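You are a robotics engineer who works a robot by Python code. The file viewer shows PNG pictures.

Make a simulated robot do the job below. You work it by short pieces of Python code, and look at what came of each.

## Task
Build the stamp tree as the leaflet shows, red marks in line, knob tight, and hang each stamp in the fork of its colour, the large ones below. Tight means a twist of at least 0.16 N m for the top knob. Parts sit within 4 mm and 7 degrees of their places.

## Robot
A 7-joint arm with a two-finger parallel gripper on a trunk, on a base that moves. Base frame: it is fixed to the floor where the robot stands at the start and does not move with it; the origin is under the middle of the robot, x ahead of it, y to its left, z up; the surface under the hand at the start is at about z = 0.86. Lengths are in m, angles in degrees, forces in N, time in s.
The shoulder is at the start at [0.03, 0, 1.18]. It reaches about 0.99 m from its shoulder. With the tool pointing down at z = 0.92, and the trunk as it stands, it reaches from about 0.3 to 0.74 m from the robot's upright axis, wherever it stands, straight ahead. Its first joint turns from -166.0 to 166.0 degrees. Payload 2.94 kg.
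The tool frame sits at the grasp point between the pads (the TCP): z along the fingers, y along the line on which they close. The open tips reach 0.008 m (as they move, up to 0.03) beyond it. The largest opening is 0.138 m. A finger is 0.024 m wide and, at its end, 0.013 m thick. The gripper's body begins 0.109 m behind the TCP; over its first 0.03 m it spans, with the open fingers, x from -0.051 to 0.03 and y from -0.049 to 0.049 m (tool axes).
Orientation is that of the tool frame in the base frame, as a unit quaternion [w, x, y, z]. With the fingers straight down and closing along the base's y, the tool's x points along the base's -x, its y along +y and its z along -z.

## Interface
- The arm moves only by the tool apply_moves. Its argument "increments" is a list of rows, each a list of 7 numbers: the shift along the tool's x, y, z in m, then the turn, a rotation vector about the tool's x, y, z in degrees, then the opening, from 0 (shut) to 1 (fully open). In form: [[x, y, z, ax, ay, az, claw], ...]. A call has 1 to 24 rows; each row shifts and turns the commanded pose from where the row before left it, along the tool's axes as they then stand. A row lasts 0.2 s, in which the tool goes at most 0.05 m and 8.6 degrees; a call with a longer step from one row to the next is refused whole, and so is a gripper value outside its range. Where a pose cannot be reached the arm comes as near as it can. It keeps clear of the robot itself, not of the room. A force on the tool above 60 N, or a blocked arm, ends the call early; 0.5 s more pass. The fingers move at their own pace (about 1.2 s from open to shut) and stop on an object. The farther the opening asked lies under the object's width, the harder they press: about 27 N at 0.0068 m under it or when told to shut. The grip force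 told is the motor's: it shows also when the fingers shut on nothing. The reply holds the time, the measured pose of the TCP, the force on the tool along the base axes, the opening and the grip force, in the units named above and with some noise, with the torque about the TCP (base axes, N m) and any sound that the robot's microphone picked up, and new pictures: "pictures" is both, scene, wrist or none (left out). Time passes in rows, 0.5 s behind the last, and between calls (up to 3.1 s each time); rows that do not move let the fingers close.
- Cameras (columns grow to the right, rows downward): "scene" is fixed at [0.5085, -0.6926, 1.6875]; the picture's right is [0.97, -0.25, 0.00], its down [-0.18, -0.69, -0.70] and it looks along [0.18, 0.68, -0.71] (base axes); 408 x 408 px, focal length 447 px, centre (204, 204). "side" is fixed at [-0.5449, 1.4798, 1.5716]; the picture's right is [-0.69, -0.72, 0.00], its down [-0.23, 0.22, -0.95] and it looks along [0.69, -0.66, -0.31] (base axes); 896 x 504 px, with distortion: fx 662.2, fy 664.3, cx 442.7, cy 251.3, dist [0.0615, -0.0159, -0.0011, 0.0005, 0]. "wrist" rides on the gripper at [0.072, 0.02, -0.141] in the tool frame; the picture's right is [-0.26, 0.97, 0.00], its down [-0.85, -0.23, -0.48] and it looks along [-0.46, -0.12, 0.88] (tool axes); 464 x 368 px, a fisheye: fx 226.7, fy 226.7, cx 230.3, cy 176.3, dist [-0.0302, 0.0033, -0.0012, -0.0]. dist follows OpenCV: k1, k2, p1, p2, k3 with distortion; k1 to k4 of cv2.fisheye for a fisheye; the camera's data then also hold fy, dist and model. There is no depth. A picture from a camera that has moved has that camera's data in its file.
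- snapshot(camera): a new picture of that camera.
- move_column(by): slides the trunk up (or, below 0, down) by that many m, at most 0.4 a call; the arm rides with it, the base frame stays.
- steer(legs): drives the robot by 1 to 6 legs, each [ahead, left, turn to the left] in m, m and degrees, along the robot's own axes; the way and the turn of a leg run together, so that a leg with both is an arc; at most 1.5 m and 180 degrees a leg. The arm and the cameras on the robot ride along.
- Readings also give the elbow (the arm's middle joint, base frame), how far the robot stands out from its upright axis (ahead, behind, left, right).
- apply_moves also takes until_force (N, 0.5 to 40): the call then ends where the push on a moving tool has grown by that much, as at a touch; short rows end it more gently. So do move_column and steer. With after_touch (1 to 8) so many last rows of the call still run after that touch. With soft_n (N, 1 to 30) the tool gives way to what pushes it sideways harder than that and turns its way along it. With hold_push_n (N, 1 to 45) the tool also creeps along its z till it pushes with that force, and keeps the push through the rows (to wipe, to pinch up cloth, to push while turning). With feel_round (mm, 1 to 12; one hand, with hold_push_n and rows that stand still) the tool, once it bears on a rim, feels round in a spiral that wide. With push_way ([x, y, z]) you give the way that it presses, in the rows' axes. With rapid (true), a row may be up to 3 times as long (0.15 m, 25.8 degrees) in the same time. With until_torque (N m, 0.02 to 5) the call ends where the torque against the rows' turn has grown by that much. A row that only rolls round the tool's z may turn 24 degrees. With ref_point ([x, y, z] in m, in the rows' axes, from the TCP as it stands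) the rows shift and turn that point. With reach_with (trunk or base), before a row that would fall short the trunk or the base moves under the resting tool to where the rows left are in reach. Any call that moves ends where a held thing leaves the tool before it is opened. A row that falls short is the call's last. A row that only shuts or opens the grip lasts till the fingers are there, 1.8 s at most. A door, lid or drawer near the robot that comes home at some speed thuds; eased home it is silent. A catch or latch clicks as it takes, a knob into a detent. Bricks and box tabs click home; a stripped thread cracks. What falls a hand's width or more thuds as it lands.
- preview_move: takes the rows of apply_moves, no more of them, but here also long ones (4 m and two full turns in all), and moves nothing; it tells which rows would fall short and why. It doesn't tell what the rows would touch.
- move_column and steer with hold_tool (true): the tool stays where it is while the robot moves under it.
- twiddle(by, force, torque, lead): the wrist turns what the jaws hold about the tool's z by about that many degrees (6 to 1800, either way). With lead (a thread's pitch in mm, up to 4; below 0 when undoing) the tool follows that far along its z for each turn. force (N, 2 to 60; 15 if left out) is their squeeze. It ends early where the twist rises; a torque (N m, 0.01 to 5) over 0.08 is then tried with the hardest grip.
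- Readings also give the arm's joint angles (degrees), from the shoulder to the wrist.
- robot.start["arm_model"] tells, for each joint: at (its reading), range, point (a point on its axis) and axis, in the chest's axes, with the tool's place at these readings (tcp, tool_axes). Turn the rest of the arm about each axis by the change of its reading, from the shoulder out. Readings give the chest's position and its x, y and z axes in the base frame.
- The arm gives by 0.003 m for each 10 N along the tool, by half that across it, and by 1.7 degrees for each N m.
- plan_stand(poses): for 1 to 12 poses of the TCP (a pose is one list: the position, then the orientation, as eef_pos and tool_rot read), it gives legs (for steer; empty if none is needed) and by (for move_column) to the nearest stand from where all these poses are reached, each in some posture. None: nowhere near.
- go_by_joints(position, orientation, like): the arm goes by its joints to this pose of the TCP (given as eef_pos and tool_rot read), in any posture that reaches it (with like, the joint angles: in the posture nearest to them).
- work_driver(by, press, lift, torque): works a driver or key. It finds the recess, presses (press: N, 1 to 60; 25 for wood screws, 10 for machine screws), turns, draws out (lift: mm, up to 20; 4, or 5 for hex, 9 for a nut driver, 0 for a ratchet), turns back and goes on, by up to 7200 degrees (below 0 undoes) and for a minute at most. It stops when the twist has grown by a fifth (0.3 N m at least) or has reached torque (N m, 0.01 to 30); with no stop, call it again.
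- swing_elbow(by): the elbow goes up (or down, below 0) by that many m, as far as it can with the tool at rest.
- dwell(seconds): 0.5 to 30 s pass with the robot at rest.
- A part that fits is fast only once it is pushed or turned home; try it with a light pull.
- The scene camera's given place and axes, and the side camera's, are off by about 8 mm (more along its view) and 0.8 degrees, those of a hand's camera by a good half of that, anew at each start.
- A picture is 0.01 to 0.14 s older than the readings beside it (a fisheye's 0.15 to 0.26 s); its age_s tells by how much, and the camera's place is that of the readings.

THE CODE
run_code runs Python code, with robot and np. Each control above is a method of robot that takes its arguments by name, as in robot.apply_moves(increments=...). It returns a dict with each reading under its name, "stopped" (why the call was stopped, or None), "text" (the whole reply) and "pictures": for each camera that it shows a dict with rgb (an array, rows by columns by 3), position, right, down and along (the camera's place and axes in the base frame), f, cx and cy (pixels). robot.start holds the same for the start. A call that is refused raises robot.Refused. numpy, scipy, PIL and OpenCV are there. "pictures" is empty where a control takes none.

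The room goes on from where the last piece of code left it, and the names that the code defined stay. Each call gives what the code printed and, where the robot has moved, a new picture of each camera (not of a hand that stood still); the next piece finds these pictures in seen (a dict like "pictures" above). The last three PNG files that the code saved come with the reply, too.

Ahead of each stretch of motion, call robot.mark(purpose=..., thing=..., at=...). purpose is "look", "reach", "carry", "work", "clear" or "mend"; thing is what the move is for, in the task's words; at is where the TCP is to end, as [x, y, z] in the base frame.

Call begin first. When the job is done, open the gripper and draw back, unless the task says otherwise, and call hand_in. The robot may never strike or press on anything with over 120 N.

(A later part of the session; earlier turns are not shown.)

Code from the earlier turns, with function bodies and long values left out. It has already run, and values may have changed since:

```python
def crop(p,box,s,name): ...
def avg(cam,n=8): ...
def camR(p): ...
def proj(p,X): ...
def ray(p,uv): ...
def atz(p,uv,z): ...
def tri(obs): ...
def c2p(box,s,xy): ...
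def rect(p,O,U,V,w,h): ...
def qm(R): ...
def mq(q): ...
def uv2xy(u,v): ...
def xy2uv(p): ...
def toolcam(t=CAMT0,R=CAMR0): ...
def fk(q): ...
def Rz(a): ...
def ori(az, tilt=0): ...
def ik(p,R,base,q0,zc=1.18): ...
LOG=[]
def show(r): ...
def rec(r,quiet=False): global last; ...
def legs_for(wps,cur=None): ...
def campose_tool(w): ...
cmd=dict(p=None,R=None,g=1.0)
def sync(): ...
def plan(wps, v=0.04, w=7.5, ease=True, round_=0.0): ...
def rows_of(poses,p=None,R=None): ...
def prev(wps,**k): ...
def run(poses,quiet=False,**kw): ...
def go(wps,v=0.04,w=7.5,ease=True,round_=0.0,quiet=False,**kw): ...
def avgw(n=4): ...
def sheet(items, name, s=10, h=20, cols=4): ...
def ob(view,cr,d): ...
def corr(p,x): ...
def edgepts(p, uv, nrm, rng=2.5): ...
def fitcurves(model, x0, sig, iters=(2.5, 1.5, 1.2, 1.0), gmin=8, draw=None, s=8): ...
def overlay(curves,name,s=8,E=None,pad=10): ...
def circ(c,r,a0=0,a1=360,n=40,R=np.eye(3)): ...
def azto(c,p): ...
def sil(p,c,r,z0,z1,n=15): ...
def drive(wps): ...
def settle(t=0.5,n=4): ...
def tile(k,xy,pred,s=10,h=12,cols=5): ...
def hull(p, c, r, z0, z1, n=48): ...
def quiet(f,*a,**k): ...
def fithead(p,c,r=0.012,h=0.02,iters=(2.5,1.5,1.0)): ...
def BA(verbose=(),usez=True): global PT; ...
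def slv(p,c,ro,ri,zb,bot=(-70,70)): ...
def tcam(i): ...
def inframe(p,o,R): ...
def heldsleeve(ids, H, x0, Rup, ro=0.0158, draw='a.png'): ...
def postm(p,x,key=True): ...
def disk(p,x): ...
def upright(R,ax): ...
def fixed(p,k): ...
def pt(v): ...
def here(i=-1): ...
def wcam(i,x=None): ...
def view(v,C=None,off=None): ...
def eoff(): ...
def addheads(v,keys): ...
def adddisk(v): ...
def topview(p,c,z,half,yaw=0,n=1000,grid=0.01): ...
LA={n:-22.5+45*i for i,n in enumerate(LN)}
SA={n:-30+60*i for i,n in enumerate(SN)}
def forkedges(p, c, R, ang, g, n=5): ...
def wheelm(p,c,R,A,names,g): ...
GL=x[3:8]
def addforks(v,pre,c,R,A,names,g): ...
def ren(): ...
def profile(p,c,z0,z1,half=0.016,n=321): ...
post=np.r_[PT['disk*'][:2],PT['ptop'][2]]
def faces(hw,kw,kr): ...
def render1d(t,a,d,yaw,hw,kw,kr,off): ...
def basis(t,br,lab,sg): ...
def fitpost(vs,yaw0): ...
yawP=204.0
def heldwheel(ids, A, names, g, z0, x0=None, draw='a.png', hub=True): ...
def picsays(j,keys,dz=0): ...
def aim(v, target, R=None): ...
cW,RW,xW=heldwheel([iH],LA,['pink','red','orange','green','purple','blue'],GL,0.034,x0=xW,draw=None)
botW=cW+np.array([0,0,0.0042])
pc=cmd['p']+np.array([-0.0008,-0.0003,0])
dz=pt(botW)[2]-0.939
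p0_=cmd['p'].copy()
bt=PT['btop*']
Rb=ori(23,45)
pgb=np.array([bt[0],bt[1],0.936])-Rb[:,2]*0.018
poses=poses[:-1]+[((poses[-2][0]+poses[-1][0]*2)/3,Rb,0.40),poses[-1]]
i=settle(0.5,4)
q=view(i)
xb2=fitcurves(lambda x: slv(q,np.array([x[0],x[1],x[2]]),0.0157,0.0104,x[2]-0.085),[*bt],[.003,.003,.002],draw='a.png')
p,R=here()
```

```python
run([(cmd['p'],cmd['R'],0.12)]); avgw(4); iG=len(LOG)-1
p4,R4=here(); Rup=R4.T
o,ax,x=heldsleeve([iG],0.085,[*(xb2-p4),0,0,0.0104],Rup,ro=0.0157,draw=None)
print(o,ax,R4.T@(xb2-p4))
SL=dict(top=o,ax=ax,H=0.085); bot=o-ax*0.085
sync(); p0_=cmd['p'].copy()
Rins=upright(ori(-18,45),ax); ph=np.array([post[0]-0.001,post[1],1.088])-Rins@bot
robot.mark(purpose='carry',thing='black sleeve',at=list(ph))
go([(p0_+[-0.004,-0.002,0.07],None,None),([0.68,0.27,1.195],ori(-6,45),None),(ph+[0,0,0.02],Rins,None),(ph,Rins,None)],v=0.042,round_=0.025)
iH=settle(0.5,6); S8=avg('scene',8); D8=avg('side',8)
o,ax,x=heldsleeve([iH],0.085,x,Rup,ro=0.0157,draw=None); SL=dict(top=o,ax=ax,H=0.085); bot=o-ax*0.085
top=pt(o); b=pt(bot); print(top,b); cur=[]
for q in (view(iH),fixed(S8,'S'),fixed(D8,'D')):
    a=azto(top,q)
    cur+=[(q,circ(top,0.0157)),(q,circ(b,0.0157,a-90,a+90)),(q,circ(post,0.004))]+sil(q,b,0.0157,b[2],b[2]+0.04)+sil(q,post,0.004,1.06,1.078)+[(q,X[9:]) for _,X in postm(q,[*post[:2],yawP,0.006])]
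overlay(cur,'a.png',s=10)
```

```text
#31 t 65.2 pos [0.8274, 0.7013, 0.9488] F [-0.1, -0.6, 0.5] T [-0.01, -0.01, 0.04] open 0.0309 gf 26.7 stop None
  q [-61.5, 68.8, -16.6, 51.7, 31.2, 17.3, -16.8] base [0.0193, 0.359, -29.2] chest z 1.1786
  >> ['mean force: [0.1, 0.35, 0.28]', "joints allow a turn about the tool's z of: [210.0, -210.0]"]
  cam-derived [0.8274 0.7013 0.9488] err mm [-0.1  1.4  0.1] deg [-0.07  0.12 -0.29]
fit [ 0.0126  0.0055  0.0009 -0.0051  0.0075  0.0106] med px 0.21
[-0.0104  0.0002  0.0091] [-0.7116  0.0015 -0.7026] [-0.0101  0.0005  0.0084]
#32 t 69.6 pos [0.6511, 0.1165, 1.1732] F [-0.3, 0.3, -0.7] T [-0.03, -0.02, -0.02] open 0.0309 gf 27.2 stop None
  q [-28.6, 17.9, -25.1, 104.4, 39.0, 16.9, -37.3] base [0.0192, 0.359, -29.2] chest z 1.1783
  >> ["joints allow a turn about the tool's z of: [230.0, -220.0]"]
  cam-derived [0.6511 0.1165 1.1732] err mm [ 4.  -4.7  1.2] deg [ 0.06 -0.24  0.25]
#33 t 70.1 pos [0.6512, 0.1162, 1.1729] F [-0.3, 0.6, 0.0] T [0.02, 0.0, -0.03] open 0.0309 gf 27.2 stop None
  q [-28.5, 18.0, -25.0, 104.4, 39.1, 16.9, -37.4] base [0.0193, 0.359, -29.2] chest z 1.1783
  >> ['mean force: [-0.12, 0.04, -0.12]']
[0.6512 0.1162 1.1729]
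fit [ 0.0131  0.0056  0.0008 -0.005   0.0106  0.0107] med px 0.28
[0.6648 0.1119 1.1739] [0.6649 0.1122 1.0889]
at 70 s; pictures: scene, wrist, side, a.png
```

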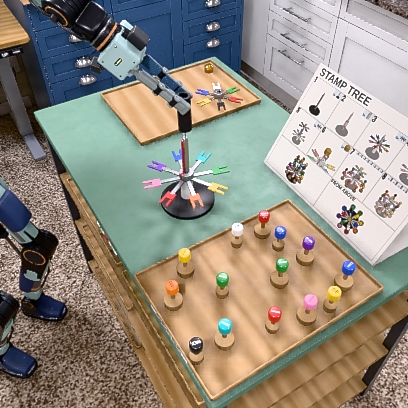

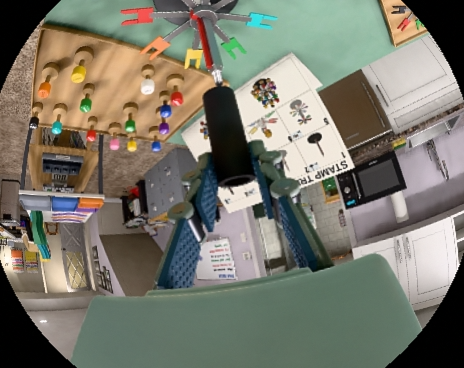

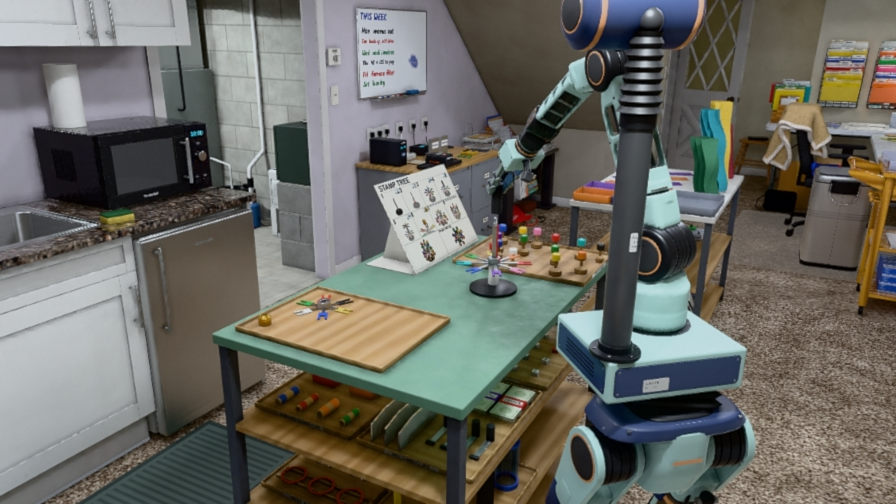

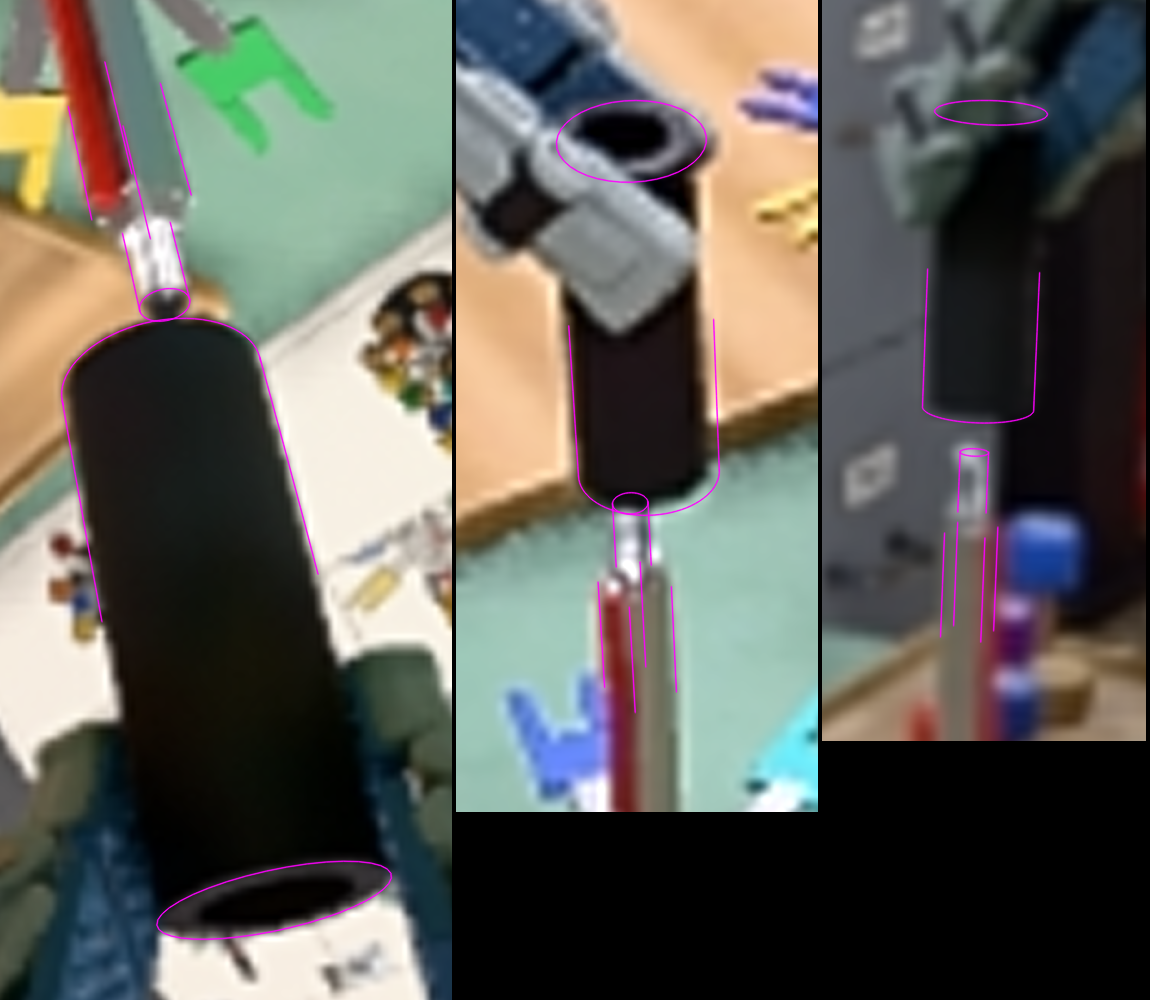

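```python
sh=here()[1].T@(Rz(-18)@np.array([-0.0011,0,0])); SL['top']=SL['top']+sh; bot=bot+sh
tgt=post[:2]+[-0.0004,0.0]
d=np.r_[tgt-pt(bot)[:2],0]*0.85; print(d)
c0=cmd['p']+d
robot.mark(purpose='carry',thing='black sleeve',at=[c0[0],c0[1],1.044])
go([(c0+[0,0,-0.008],None,None),(c0+[0,0,-0.027],None,None)],v=0.005,ease=False,until_force=3)
print(pt(bot),pt(SL['top']))
```

```text
[-0.0026  0.004   0.    ]
#34 t 71.6 pos [0.6474, 0.1208, 1.1441] F [0.4, -0.2, -0.5] T [-0.01, -0.01, -0.01] open 0.0309 gf 27.0 stop None
  q [-23.6, 18.7, -18.6, 107.7, 44.1, 12.1, -43.2] base [0.0193, 0.359, -29.2] chest z 1.1783
  >> ["joints allow a turn about the tool's z of: [240.0, -230.0]"]
  cam-derived [0.6474 0.1208 1.1441] err mm [ 2.9 -4.4 -0.9] deg [ 0.06 -0.24  0.25]
[0.6601 0.1171 1.0601] [0.66   0.1168 1.1451]
at 72 s; pictures: scene, wrist, side
```

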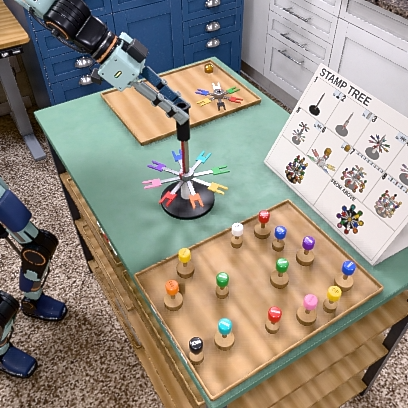

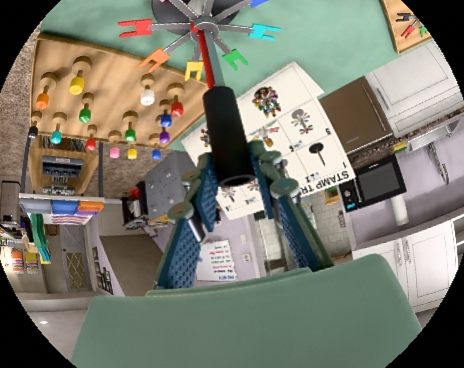

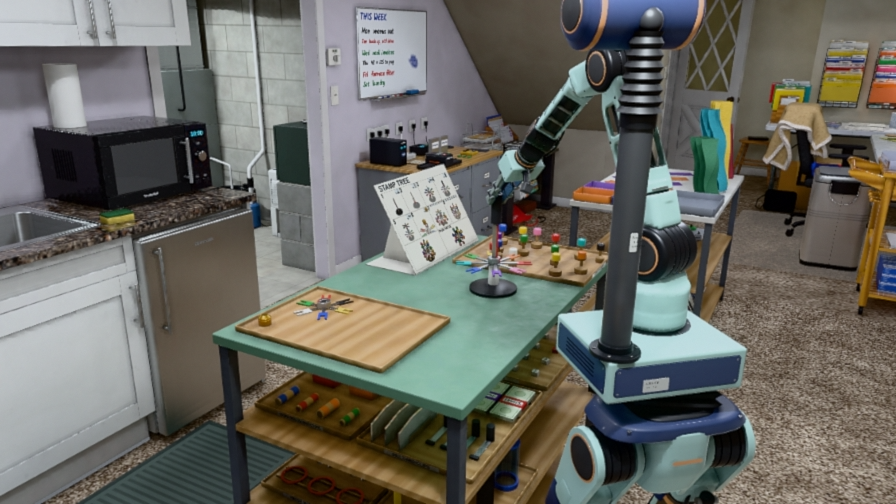

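```python
c0=cmd['p']+[0.0006,0,0]; dz=pt(bot)[2]-0.9595
go([(c0+[0,0,-0.004],None,None),(c0+[0,0,-dz-0.004],None,None)],v=0.005,ease=False,until_force=6,soft_n=1.5)
print(pt(bot),pt(SL['top']))
crop(LOG[-1]['w'],(130,0,330,230),4,'a.png')
```

```text
#35 t 76.2 pos [0.6479, 0.1223, 1.0425] F [-0.3, -0.6, 2.6] T [-0.06, 0.03, -0.02] open 0.0309 gf 27.0 stop None
  q [11.0, 30.0, 23.2, 112.4, 45.6, -8.7, -54.9] base [0.0192, 0.359, -29.2] chest z 1.1784
  >> ["joints allow a turn about the tool's z of: [310.0, -310.0]"]
  cam-derived [0.6479 0.1223 1.0425] err mm [ 2.8 -2.9  2.1] deg [-0.02 -0.11  0.2 ]
[0.6604 0.1185 0.9585] [0.6604 0.1183 1.0435]
at 76 s; pictures: scene, wrist, side, a.png
```

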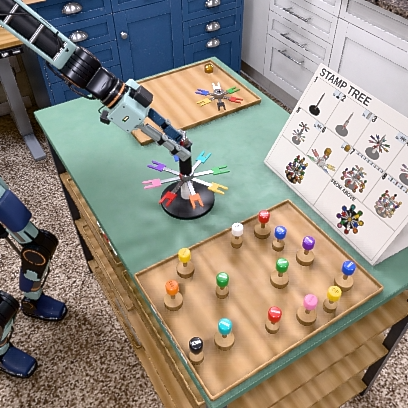

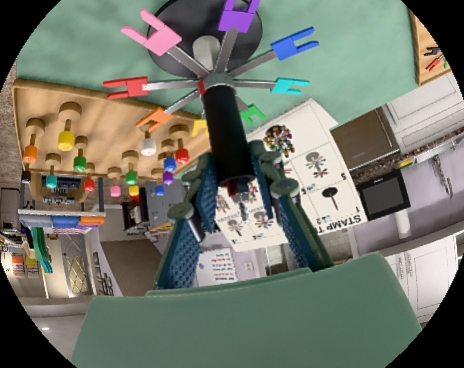

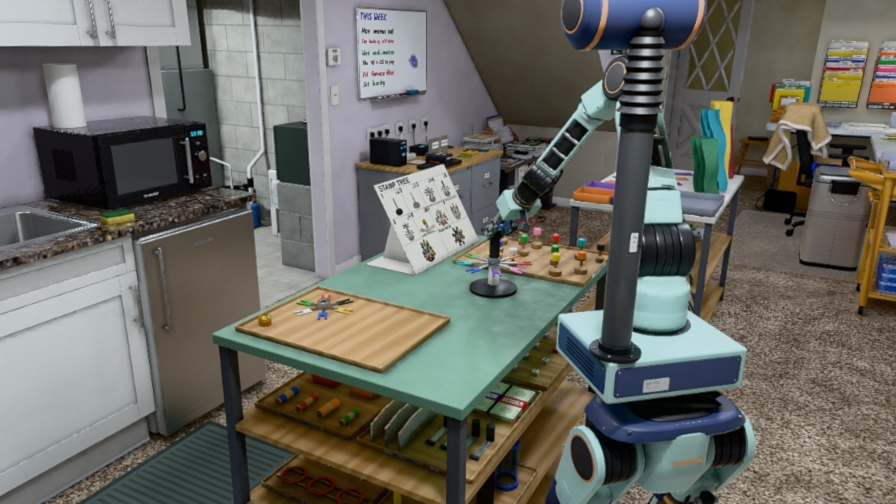

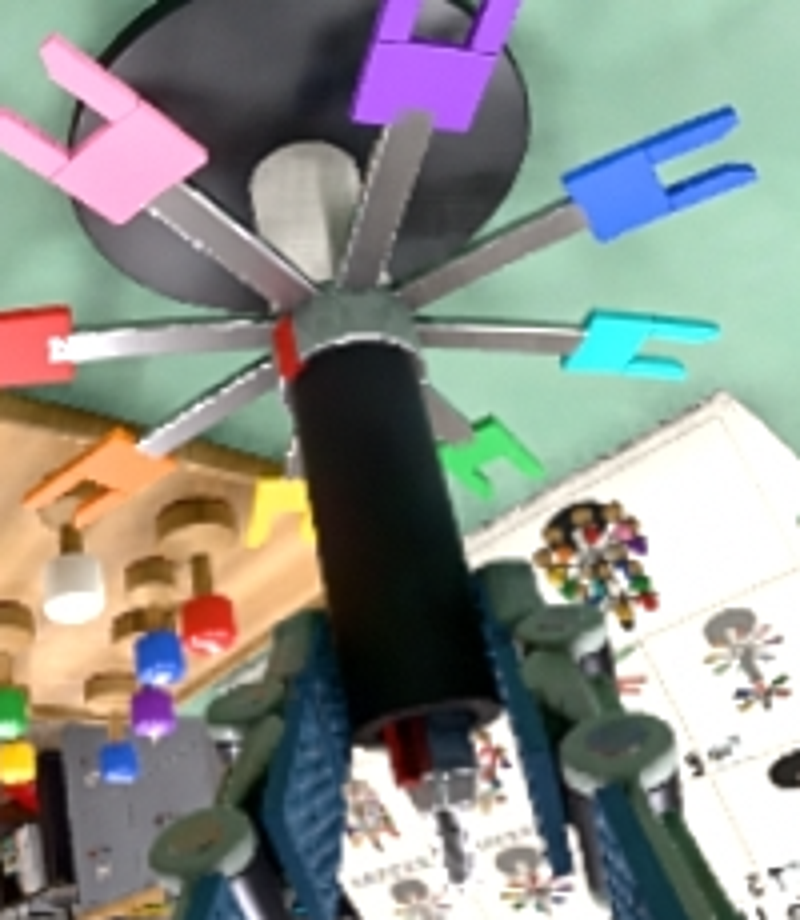

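```python
robot.mark(purpose='clear',thing='black sleeve',at=[0.555,0.15,1.09])
run([(cmd['p'],cmd['R'],0.38)],quiet=True); avgw(4); iRel2=len(LOG)-1
sync(); p0_=cmd['p'].copy(); R_=cmd['R']
go([(p0_-R_[:,2]*0.05+Rz(-18)@np.array([-0.01,0,0]),None,None),([0.555,0.15,1.09],ori(-50,12),None)],v=0.035,round_=0.02)
robot.mark(purpose='reach',thing='small wheel',at=[0.80,0.63,1.09])
drive([list(uv2xy(0.11,0.66))+[-51],list(uv2xy(0.33,0.875)),list(uv2xy(0.66,0.868))])
```

```text
#37 t 79.7 pos [0.5546, 0.1494, 1.0903] F [0.1, 0.0, 0.2] T [-0.02, -0.01, 0.0] open 0.0529 gf 0.0 stop None
  q [-54.3, 36.4, -60.6, 95.7, 32.1, 56.4, 6.6] base [0.0193, 0.359, -29.2] chest z 1.1783
  >> ["joints allow a turn about the tool's z of: [190.0, -210.0]"]
  cam-derived [0.5546 0.1494 1.0903] err mm [-0.4 -0.6  0.3] deg [-0.15  0.16 -0.11]
#38 t 87.4 pos [0.8069, 0.6218, 1.0903] F [0.6, -0.3, 0.2] T [-0.01, -0.01, -0.03] open 0.0529 gf 0.1 stop None
  q [-54.3, 36.4, -60.6, 95.8, 32.2, 56.2, 6.5] base [0.3883, 1.0157, -51.5] chest z 1.1793
uv [0.6683 0.8578] tool [0.8069 0.6218 1.0903]
at 87 s; pictures: scene, wrist, side
```

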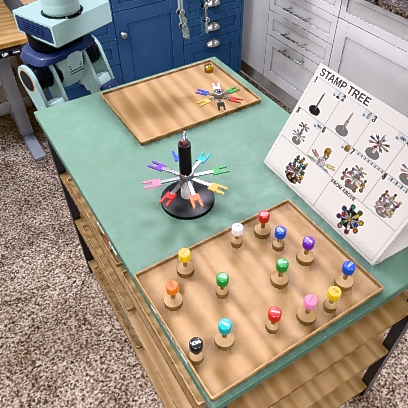

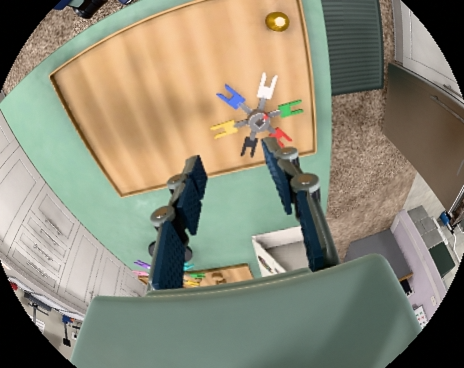

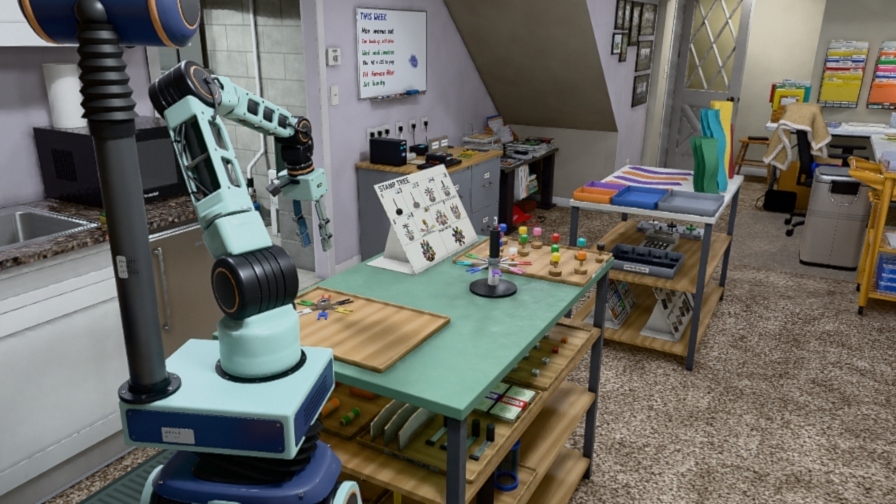

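```python
Rw=ori(52-180,0); cS=np.array([0.8704,0.5638,0.8686])
robot.mark(purpose='reach',thing='small wheel',at=[cS[0],cS[1],0.903])
go([([cS[0]-0.002,cS[1]+0.002,0.965],Rw,None),([cS[0],cS[1],0.93],Rw,None)],v=0.03,w=8,round_=0.02)
i=settle(0.5,4); q=view(i)
xS=fitcurves(lambda x: wheelm(q,np.array([x[0],x[1],x[5]]),Rz(x[2]),SA,['white','green','blue','black','red'],[x[3],x[4],*GL[2:]])+[(q,circ([x[0],x[1],x[5]+0.016],0.0182,52+40,52+320))],[cS[0],cS[1],52,0.040,0.060,0.8686],[.003,.003,2,.001,.001,.0005],iters=(3,2,1.2,1),draw='a.png',s=6)
```

```text
#39 t 89.9 pos [0.8694, 0.5663, 0.9288] F [-0.3, -0.4, 0.5] T [-0.03, 0.03, 0.01] open 0.0529 gf 0.2 stop None
  q [-34.7, 67.0, -53.8, 66.9, 52.4, 69.6, 58.7] base [0.3886, 1.0157, -51.5] chest z 1.1818
  >> ["joints allow a turn about the tool's z of: [120.0, -280.0]"]
  cam-derived [0.8694 0.5663 0.9288] err mm [-1.   2.5 -1.2] deg [-0.1  -0.05  0.21]
#40 t 90.4 pos [0.8696, 0.5666, 0.9291] F [0.0, 0.3, -0.1] T [-0.02, 0.01, -0.01] open 0.0529 gf 0.0 stop None
  q [-34.8, 66.9, -53.8, 67.0, 52.4, 69.5, 58.7] base [0.3886, 1.0157, -51.5] chest z 1.1818
  >> ['mean force: [0.1, -0.27, -0.34]']
[0.8696 0.5666 0.9291]
fit [ 0.8687  0.5643 52.102   0.0404  0.0605  0.8675] med px 0.21
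at 90 s; pictures: scene, wrist, side, a.png
```

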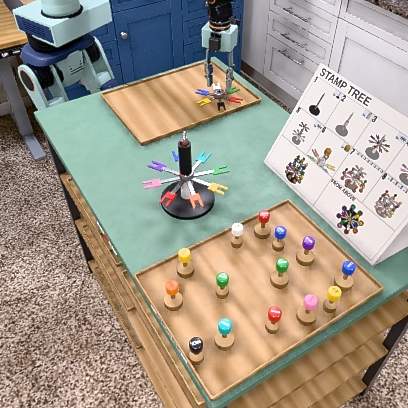

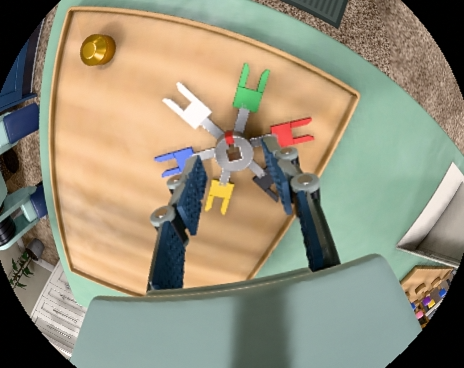

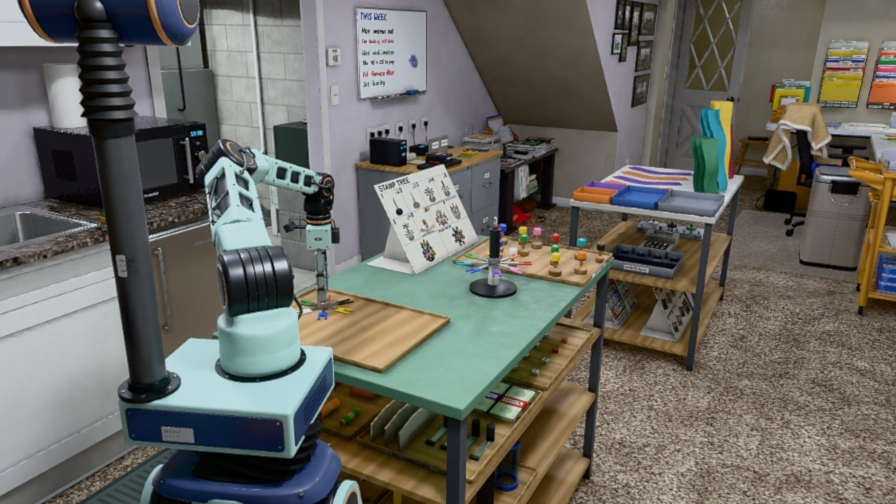

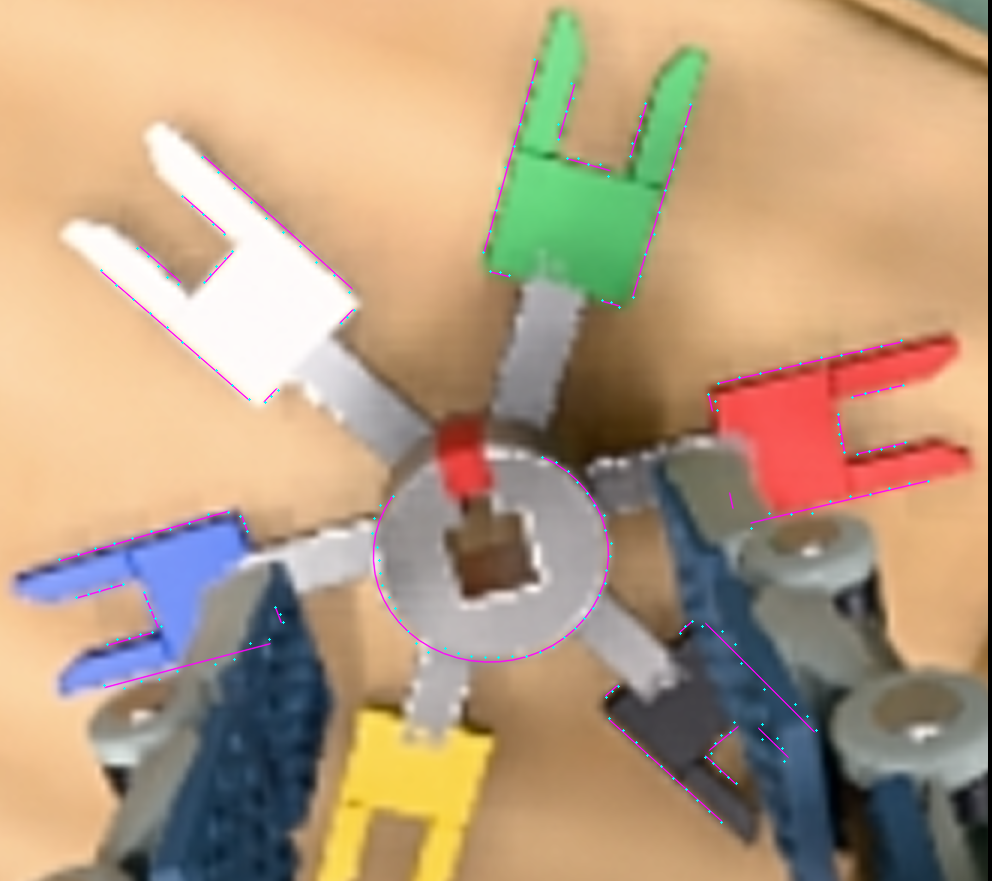

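```python
iK0=i; GS=np.r_[0.0402,0.0602,GL[2:]]
pc,Rc=aim(np.zeros(3),[0.869,0.5648,0.9035],ori(52.1-180,0))
go([(pc+[0,0,0.012],Rc,None),(pc,Rc,None)],v=0.012,ease=False)
p,R=here(); e=np.array([0.8689,0.5646,0.9032])-p; print(e)
c0=cmd['p']+e*0.7 if np.linalg.norm(e)>0.001 else cmd['p']
run([(c0,cmd['R'],0.32),(c0,cmd['R'],0.15)]); avgw(4); iG=len(LOG)-1
visS=['white','green','blue','yellow','red']
cW,RW,xW=heldwheel([iG],SA,visS,GS,0.035,x0=[0,0,0.035,0,0,0,0.016,0.018])
```

```text
#41 t 91.3 pos [0.8702, 0.5641, 0.9046] F [-0.1, 0.8, 0.4] T [-0.03, 0.01, 0.02] open 0.0529 gf 0.0 stop None
  q [-33.8, 68.9, -52.5, 66.6, 53.1, 67.6, 58.9] base [0.3886, 1.0157, -51.5] chest z 1.1818
  >> ["joints allow a turn about the tool's z of: [120.0, -280.0]"]
  cam-derived [0.8702 0.5641 0.9046] err mm [0.4 2.1 0.2] deg [-0.31 -0.15 -0.2 ]
[-0.0013  0.0005 -0.0014]
#42 t 92.0 pos [0.8689, 0.5629, 0.9036] F [1.2, 0.2, 0.0] T [0.0, 0.0, 0.0] open 0.0361 gf 26.5 stop None
  q [-34.2, 69.1, -53.5, 66.7, 53.9, 68.2, 58.5] base [0.3886, 1.0157, -51.5] chest z 1.1768
  >> ["joints allow a turn about the tool's z of: [120.0, -280.0]"]
  cam-derived [0.8689 0.5629 0.9036] err mm [0.  0.6 0.2] deg [-0.46 -0.1  -0.2 ]
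fit [ 0.0017  0.0003  0.0352  0.4352 -0.0651 -0.3054  0.0154  0.0182] med px 0.2
at 92 s; pictures: scene, wrist, side, a.png
```

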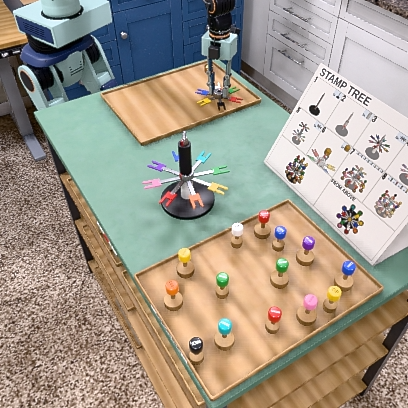

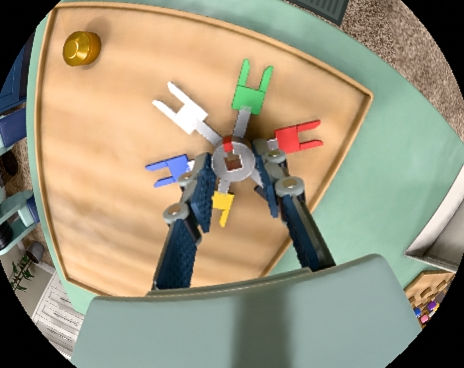

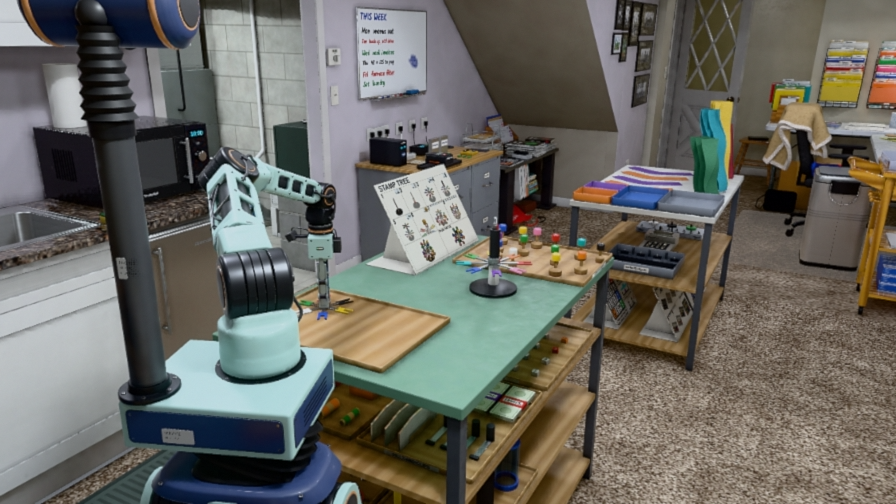

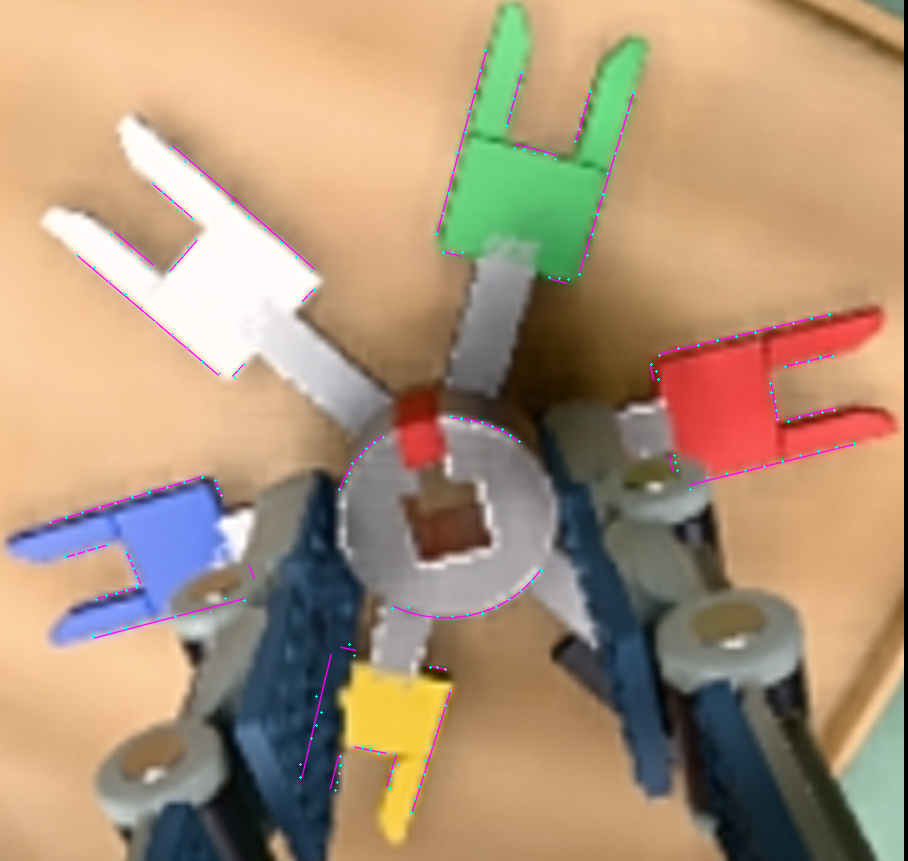

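```python
sync(); p0_=cmd['p'].copy()
robot.mark(purpose='carry',thing='small wheel',at=[0.66,0.18,1.145])
go([(p0_+[0,0,0.04],ori(-124),None),([0.912,0.634,1.145],ori(0),None)],v=0.04,w=8.2,round_=0.02)
drive([list(uv2xy(0.33,0.875)),list(uv2xy(0.11,0.66)),list(uv2xy(0.125,0.31))+[-29]])
iH0=settle(0.8,6)
cW,RW,xW=heldwheel([iH0],SA,visS,GS,0.035,x0=xW,draw=None)
q=view(iH0)
overlay([(q,circ(post,0.004)),(q,circ([*post[:2],1.0445],0.0157))]+[(q,X[-2:]) for _,X in postm(q,[*post[:2],yawP,0.006])],'a.png',s=12,pad=25)
```

```text
#43 t 96.1 pos [0.911, 0.6331, 1.1451] F [-0.4, -0.5, -0.6] T [0.03, -0.02, 0.01] open 0.0361 gf 26.0 stop None
  q [-32.7, 47.0, -38.6, 53.5, 27.7, 87.2, -49.2] base [0.3886, 1.0157, -51.5] chest z 1.1799
  >> ["joints allow a turn about the tool's z of: [230.0, -130.0]"]
  cam-derived [0.911  0.6331 1.1451] err mm [-1.  -0.9  0.1] deg [ 0.57 -0.34  0.23]
#44 t 104.1 pos [0.6647, 0.1748, 1.1458] F [0.5, 0.7, -0.9] T [-0.03, 0.04, 0.0] open 0.0361 gf 27.1 stop None
  q [-32.8, 47.1, -38.7, 53.4, 27.6, 87.2, -49.0] base [0.0334, 0.3365, -29.3] chest z 1.1795
uv [0.1303 0.312 ] tool [0.6647 0.1748 1.1458]
#45 t 104.9 pos [0.6649, 0.1745, 1.1458] F [-0.2, -0.5, -0.4] T [0.01, -0.03, 0.04] open 0.0361 gf 26.6 stop None
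  q [-32.8, 47.1, -38.7, 53.4, 27.6, 87.2, -49.0] base [0.0337, 0.336, -29.3] chest z 1.1795
  >> ['mean force: [0.15, 0.24, -1.16]']
[0.6649 0.1745 1.1458]
fit [ 0.0017  0.0003  0.035   0.4113 -0.1157 -0.1378  0.0155  0.0183] med px 0.22
at 105 s; pictures: scene, wrist, side, a.png
```

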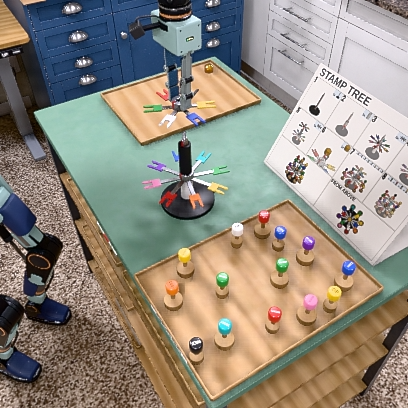

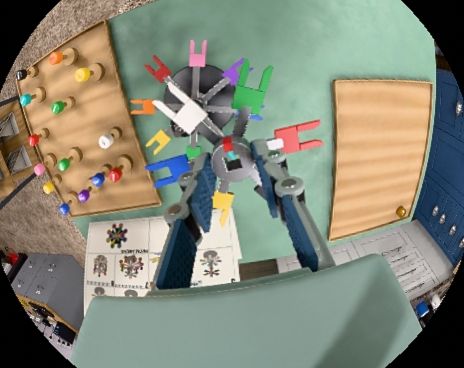

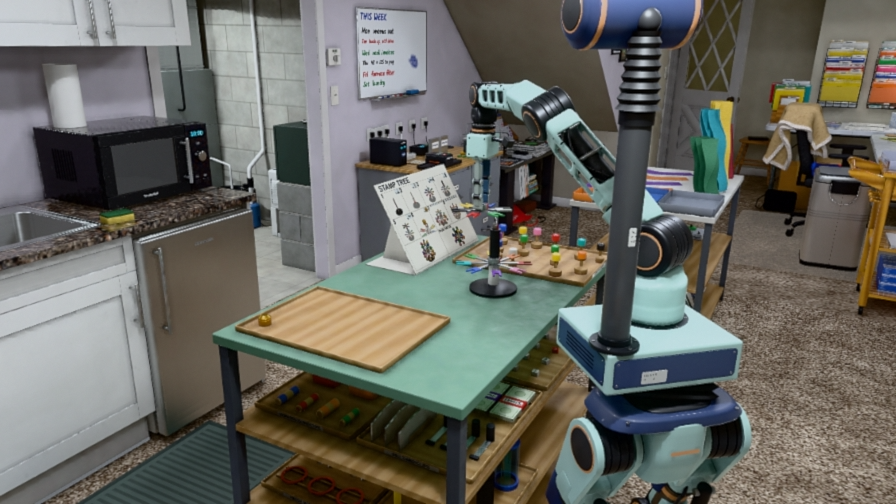

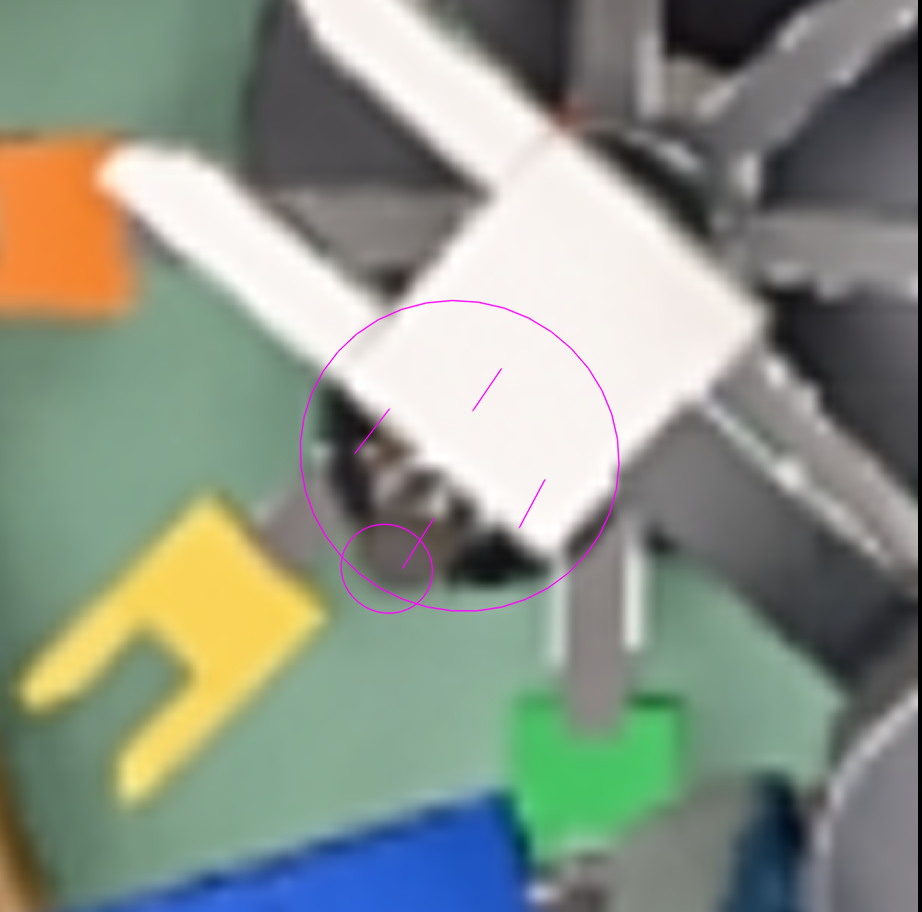

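```python
xx=fitcurves(lambda x: wheelm(q,np.array([x[0],x[1],0.9436]),Rz(x[2]),LA,['pink','red','orange','yellow','green'],GL),[*post[:2],204],[.003,.003,2],iters=(2.5,1.5,1))
botW=cW+np.array([0,0,0.0042]); postR=np.array([0.6599,0.1183])
Rt=Rz(204.2)@RW.T
pc,Rc=aim(botW,[*postR,1.083],Rt)
robot.mark(purpose='carry',thing='small wheel',at=list(pc))
go([(pc+[0,0.002,0.014],Rc,None),(pc,Rc,None)],v=0.018,round_=0.01)
iH=settle(0.5,4); q=view(iH)
xx=fitcurves(lambda x: wheelm(q,np.array([x[0],x[1],0.9436]),Rz(x[2]),LA,['pink','red','orange','purple'],GL),[*postR,204],[.003,.003,2],iters=(2.5,1.5,1),draw='a.png',s=6)
print(pt(botW))
```

```text
fit [  0.6609   0.1182 204.218 ] med px 0.2
#46 t 106.3 pos [0.6609, 0.1188, 1.1227] F [-0.1, 0.4, -1.3] T [0.02, 0.02, 0.0] open 0.0361 gf 26.5 stop None
  q [-26.7, 49.6, -37.1, 52.2, 27.5, 85.2, -55.1] base [0.0337, 0.336, -29.3] chest z 1.1795
  >> ["joints allow a turn about the tool's z of: [240.0, -130.0]"]
  cam-derived [0.6609 0.1188 1.1227] err mm [-0.4 -0.2  0.5] deg [ 0.05  0.17 -0.02]
#47 t 106.8 pos [0.661, 0.1186, 1.1224] F [-0.3, 0.6, -0.6] T [0.02, 0.01, 0.01] open 0.0361 gf 26.9 stop None
  q [-26.8, 49.6, -37.1, 52.2, 27.5, 85.2, -55.1] base [0.0337, 0.336, -29.3] chest z 1.1795
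  >> ['mean force: [0.05, -0.05, -1.23]']
[0.661  0.1186 1.1224]
fit [  0.6591   0.1179 204.4106] med px 0.2
[0.6593 0.1181 1.0832]
at 107 s; pictures: scene, wrist, side, a.png
```

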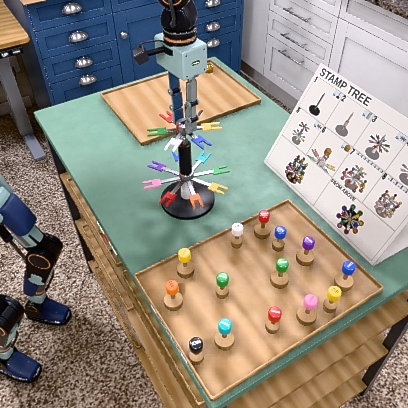

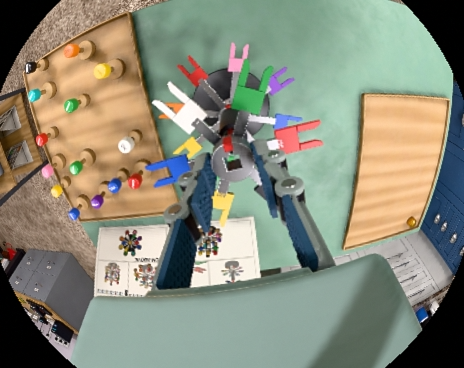

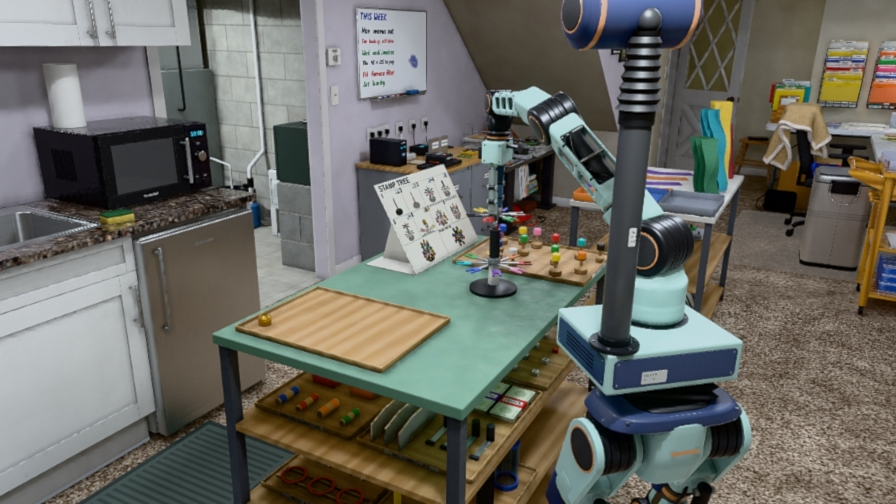

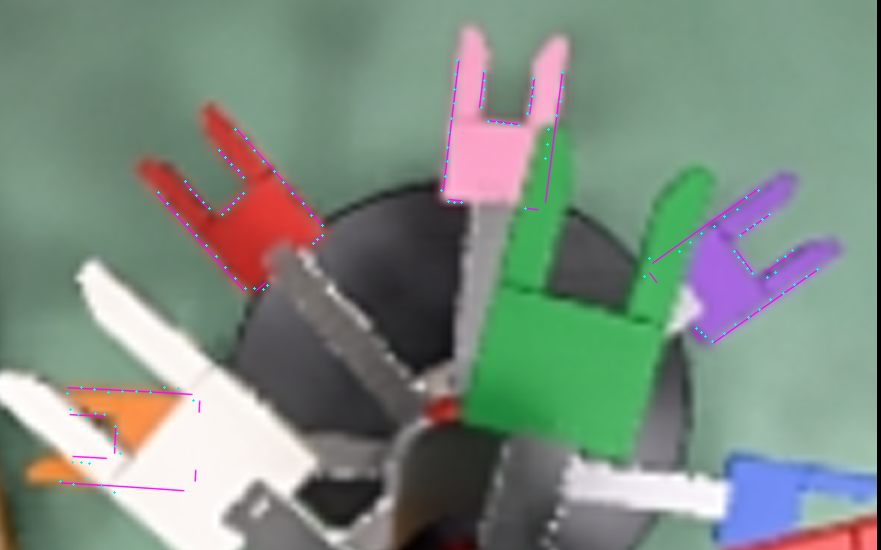

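```python
dz=pt(botW)[2]-1.0445
robot.mark(purpose='carry',thing='small wheel',at=list(cmd['p']-[0,0,dz]))
go([(cmd['p']+[0.0003,0,-0.02],None,None),(cmd['p']+[0.0003,0,-dz-0.003],None,None)],v=0.003,ease=False,until_force=6,soft_n=1)
print(pt(botW))
crop(LOG[-1]['w'],(200,110,270,190),12,'a.png')
```

```text
#48 t 110.3 pos [0.6624, 0.1192, 1.0819] F [0.6, -0.7, -0.3] T [0.0, 0.0, 0.02] open 0.0361 gf 26.4 stop stopped in row 14: the force on the tool changed by as much as was asked; the commanded pose now lies on the row's line, as far along as the tool got
  q [-27.4, 50.4, -36.0, 57.2, 27.5, 79.5, -56.1] base [0.0337, 0.336, -29.3] chest z 1.1794
  >> ["joints allow a turn about the tool's z of: [240.0, -130.0]", "stopped in row 14: the force on the tool changed by as much as was asked; the commanded pose now lies on the row's line, as far along as the tool got"]
  cam-derived [0.6624 0.1192 1.0819] err mm [0.8 0.2 1.5] deg [-0.06  0.15  0.11]
[0.6607 0.1187 1.0427]
at 110 s; pictures: scene, wrist, side, a.png
```

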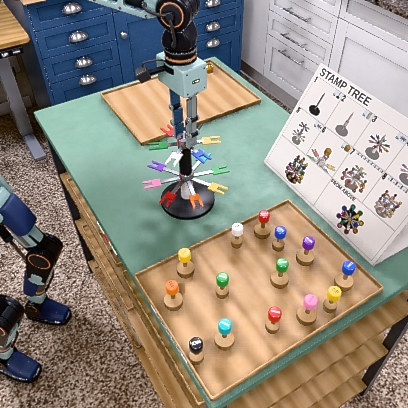

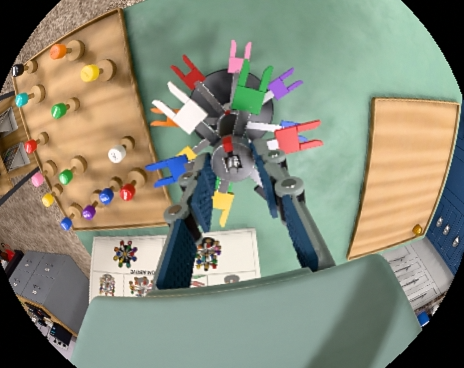

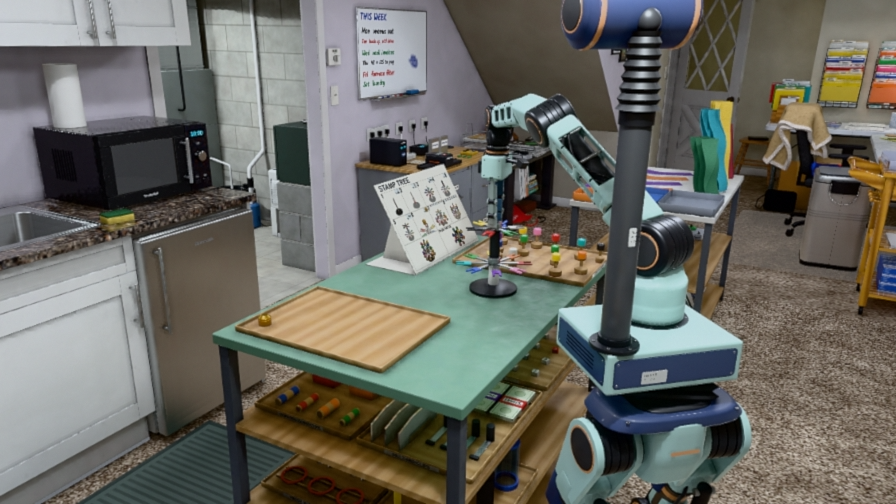

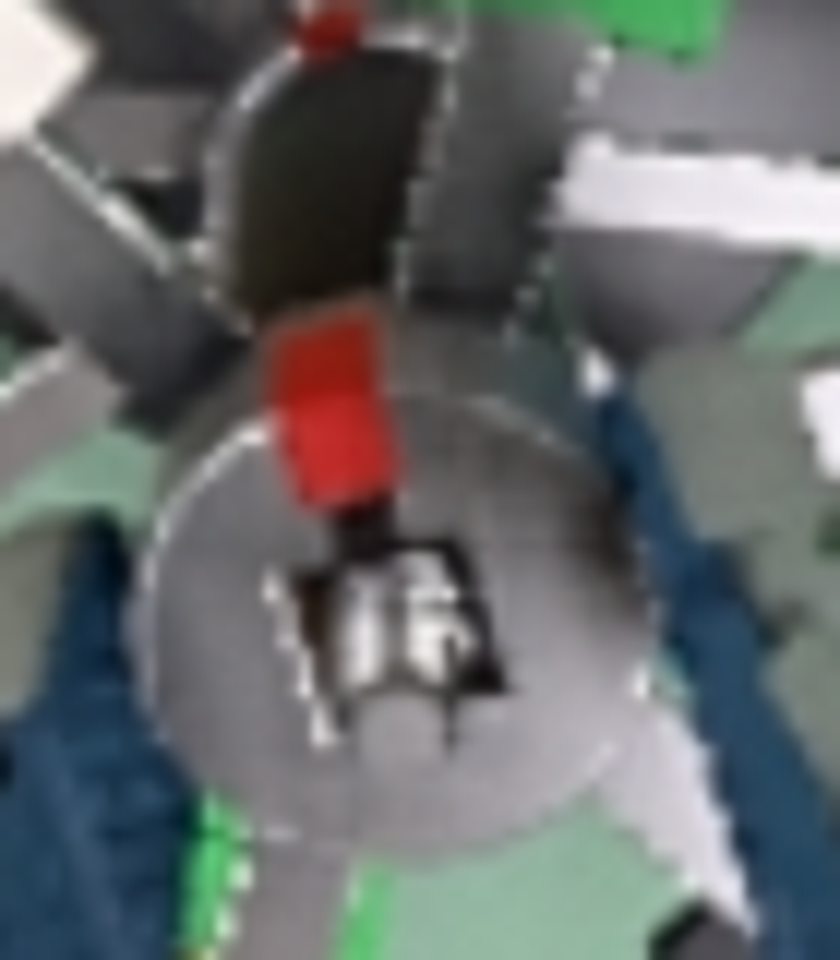

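```python
zWheelS=pt(cW)[2]
robot.mark(purpose='clear',thing='small wheel',at=[0.662,0.119,1.125])
run([(cmd['p'],cmd['R'],0.36)],quiet=True); avgw(4); iRel3=len(LOG)-1
sync(); p0_=cmd['p'].copy()
go([(p0_+[0,0,0.045],None,None)],v=0.025)
iTop=settle(0.5,6); crop(LOG[-1]['w'],(140,20,340,240),5,'a.png')
robot.mark(purpose='reach',thing='knob',at=[0.882,0.76,1.125])
drive([list(uv2xy(0.11,0.66)),list(uv2xy(0.32,0.873)),list(uv2xy(0.53,0.868))])
def knobm(p,x,zb=0.8645):
    c=np.array([x[0],x[1],zb]); a=azto(c,p); r,h1,rt,h2=x[2:6]
    return [(p,circ(c,r,a-70,a+70,20)),(p,circ(c+[0,0,h2],rt)),(p,circ(c+[0,0,h1],r,a-70,a+70,20))]+sil(p,c,r,zb+0.002,zb+h1-0.002,5)
xk=fitcurves(lambda x: knobm(view(3),x)+knobm(view(2),x)+knobm(view(iK0),x)+knobm(view(42),x),[0.8818,0.7337,0.015,0.016,0.007,0.025],[.003,.003,.001,.002,.001,.002],iters=(2.5,1.5,1),draw='b.png',s=10)
```

```text
#50 t 112.1 pos [0.6626, 0.1195, 1.1286] F [0.4, 0.0, -0.4] T [0.01, 0.02, 0.0] open 0.05 gf 0.1 stop None
  q [-26.1, 49.2, -35.8, 51.2, 26.4, 85.9, -54.5] base [0.0337, 0.336, -29.3] chest z 1.1795
  >> ["joints allow a turn about the tool's z of: [240.0, -130.0]"]
  cam-derived [0.6626 0.1195 1.1286] err mm [0.2 0.3 1.9] deg [-0.09 -0.14 -0.  ]
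#51 t 112.6 pos [0.6624, 0.1198, 1.1286] F [0.2, 0.4, 0.5] T [-0.01, 0.03, 0.0] open 0.05 gf 0.0 stop None
  q [-26.1, 49.2, -35.8, 51.2, 26.4, 85.9, -54.5] base [0.0337, 0.336, -29.3] chest z 1.1795
  >> ['mean force: [-0.07, -0.16, 0.07]']
[0.6624 0.1198 1.1286]
#52 t 119.7 pos [0.8878, 0.7607, 1.1274] F [0.4, -0.9, -0.3] T [0.01, -0.01, 0.0] open 0.05 gf 0.2 stop None
  q [-26.0, 49.3, -35.8, 51.1, 26.4, 85.9, -54.5] base [0.263, 0.9825, -29.8] chest z 1.1796
uv [0.5388 0.8627] tool [0.8878 0.7607 1.1274]
fit [0.8809 0.7343 0.0159 0.0208 0.009  0.0273] med px 0.39
at 120 s; pictures: scene, wrist, side, a.png
```

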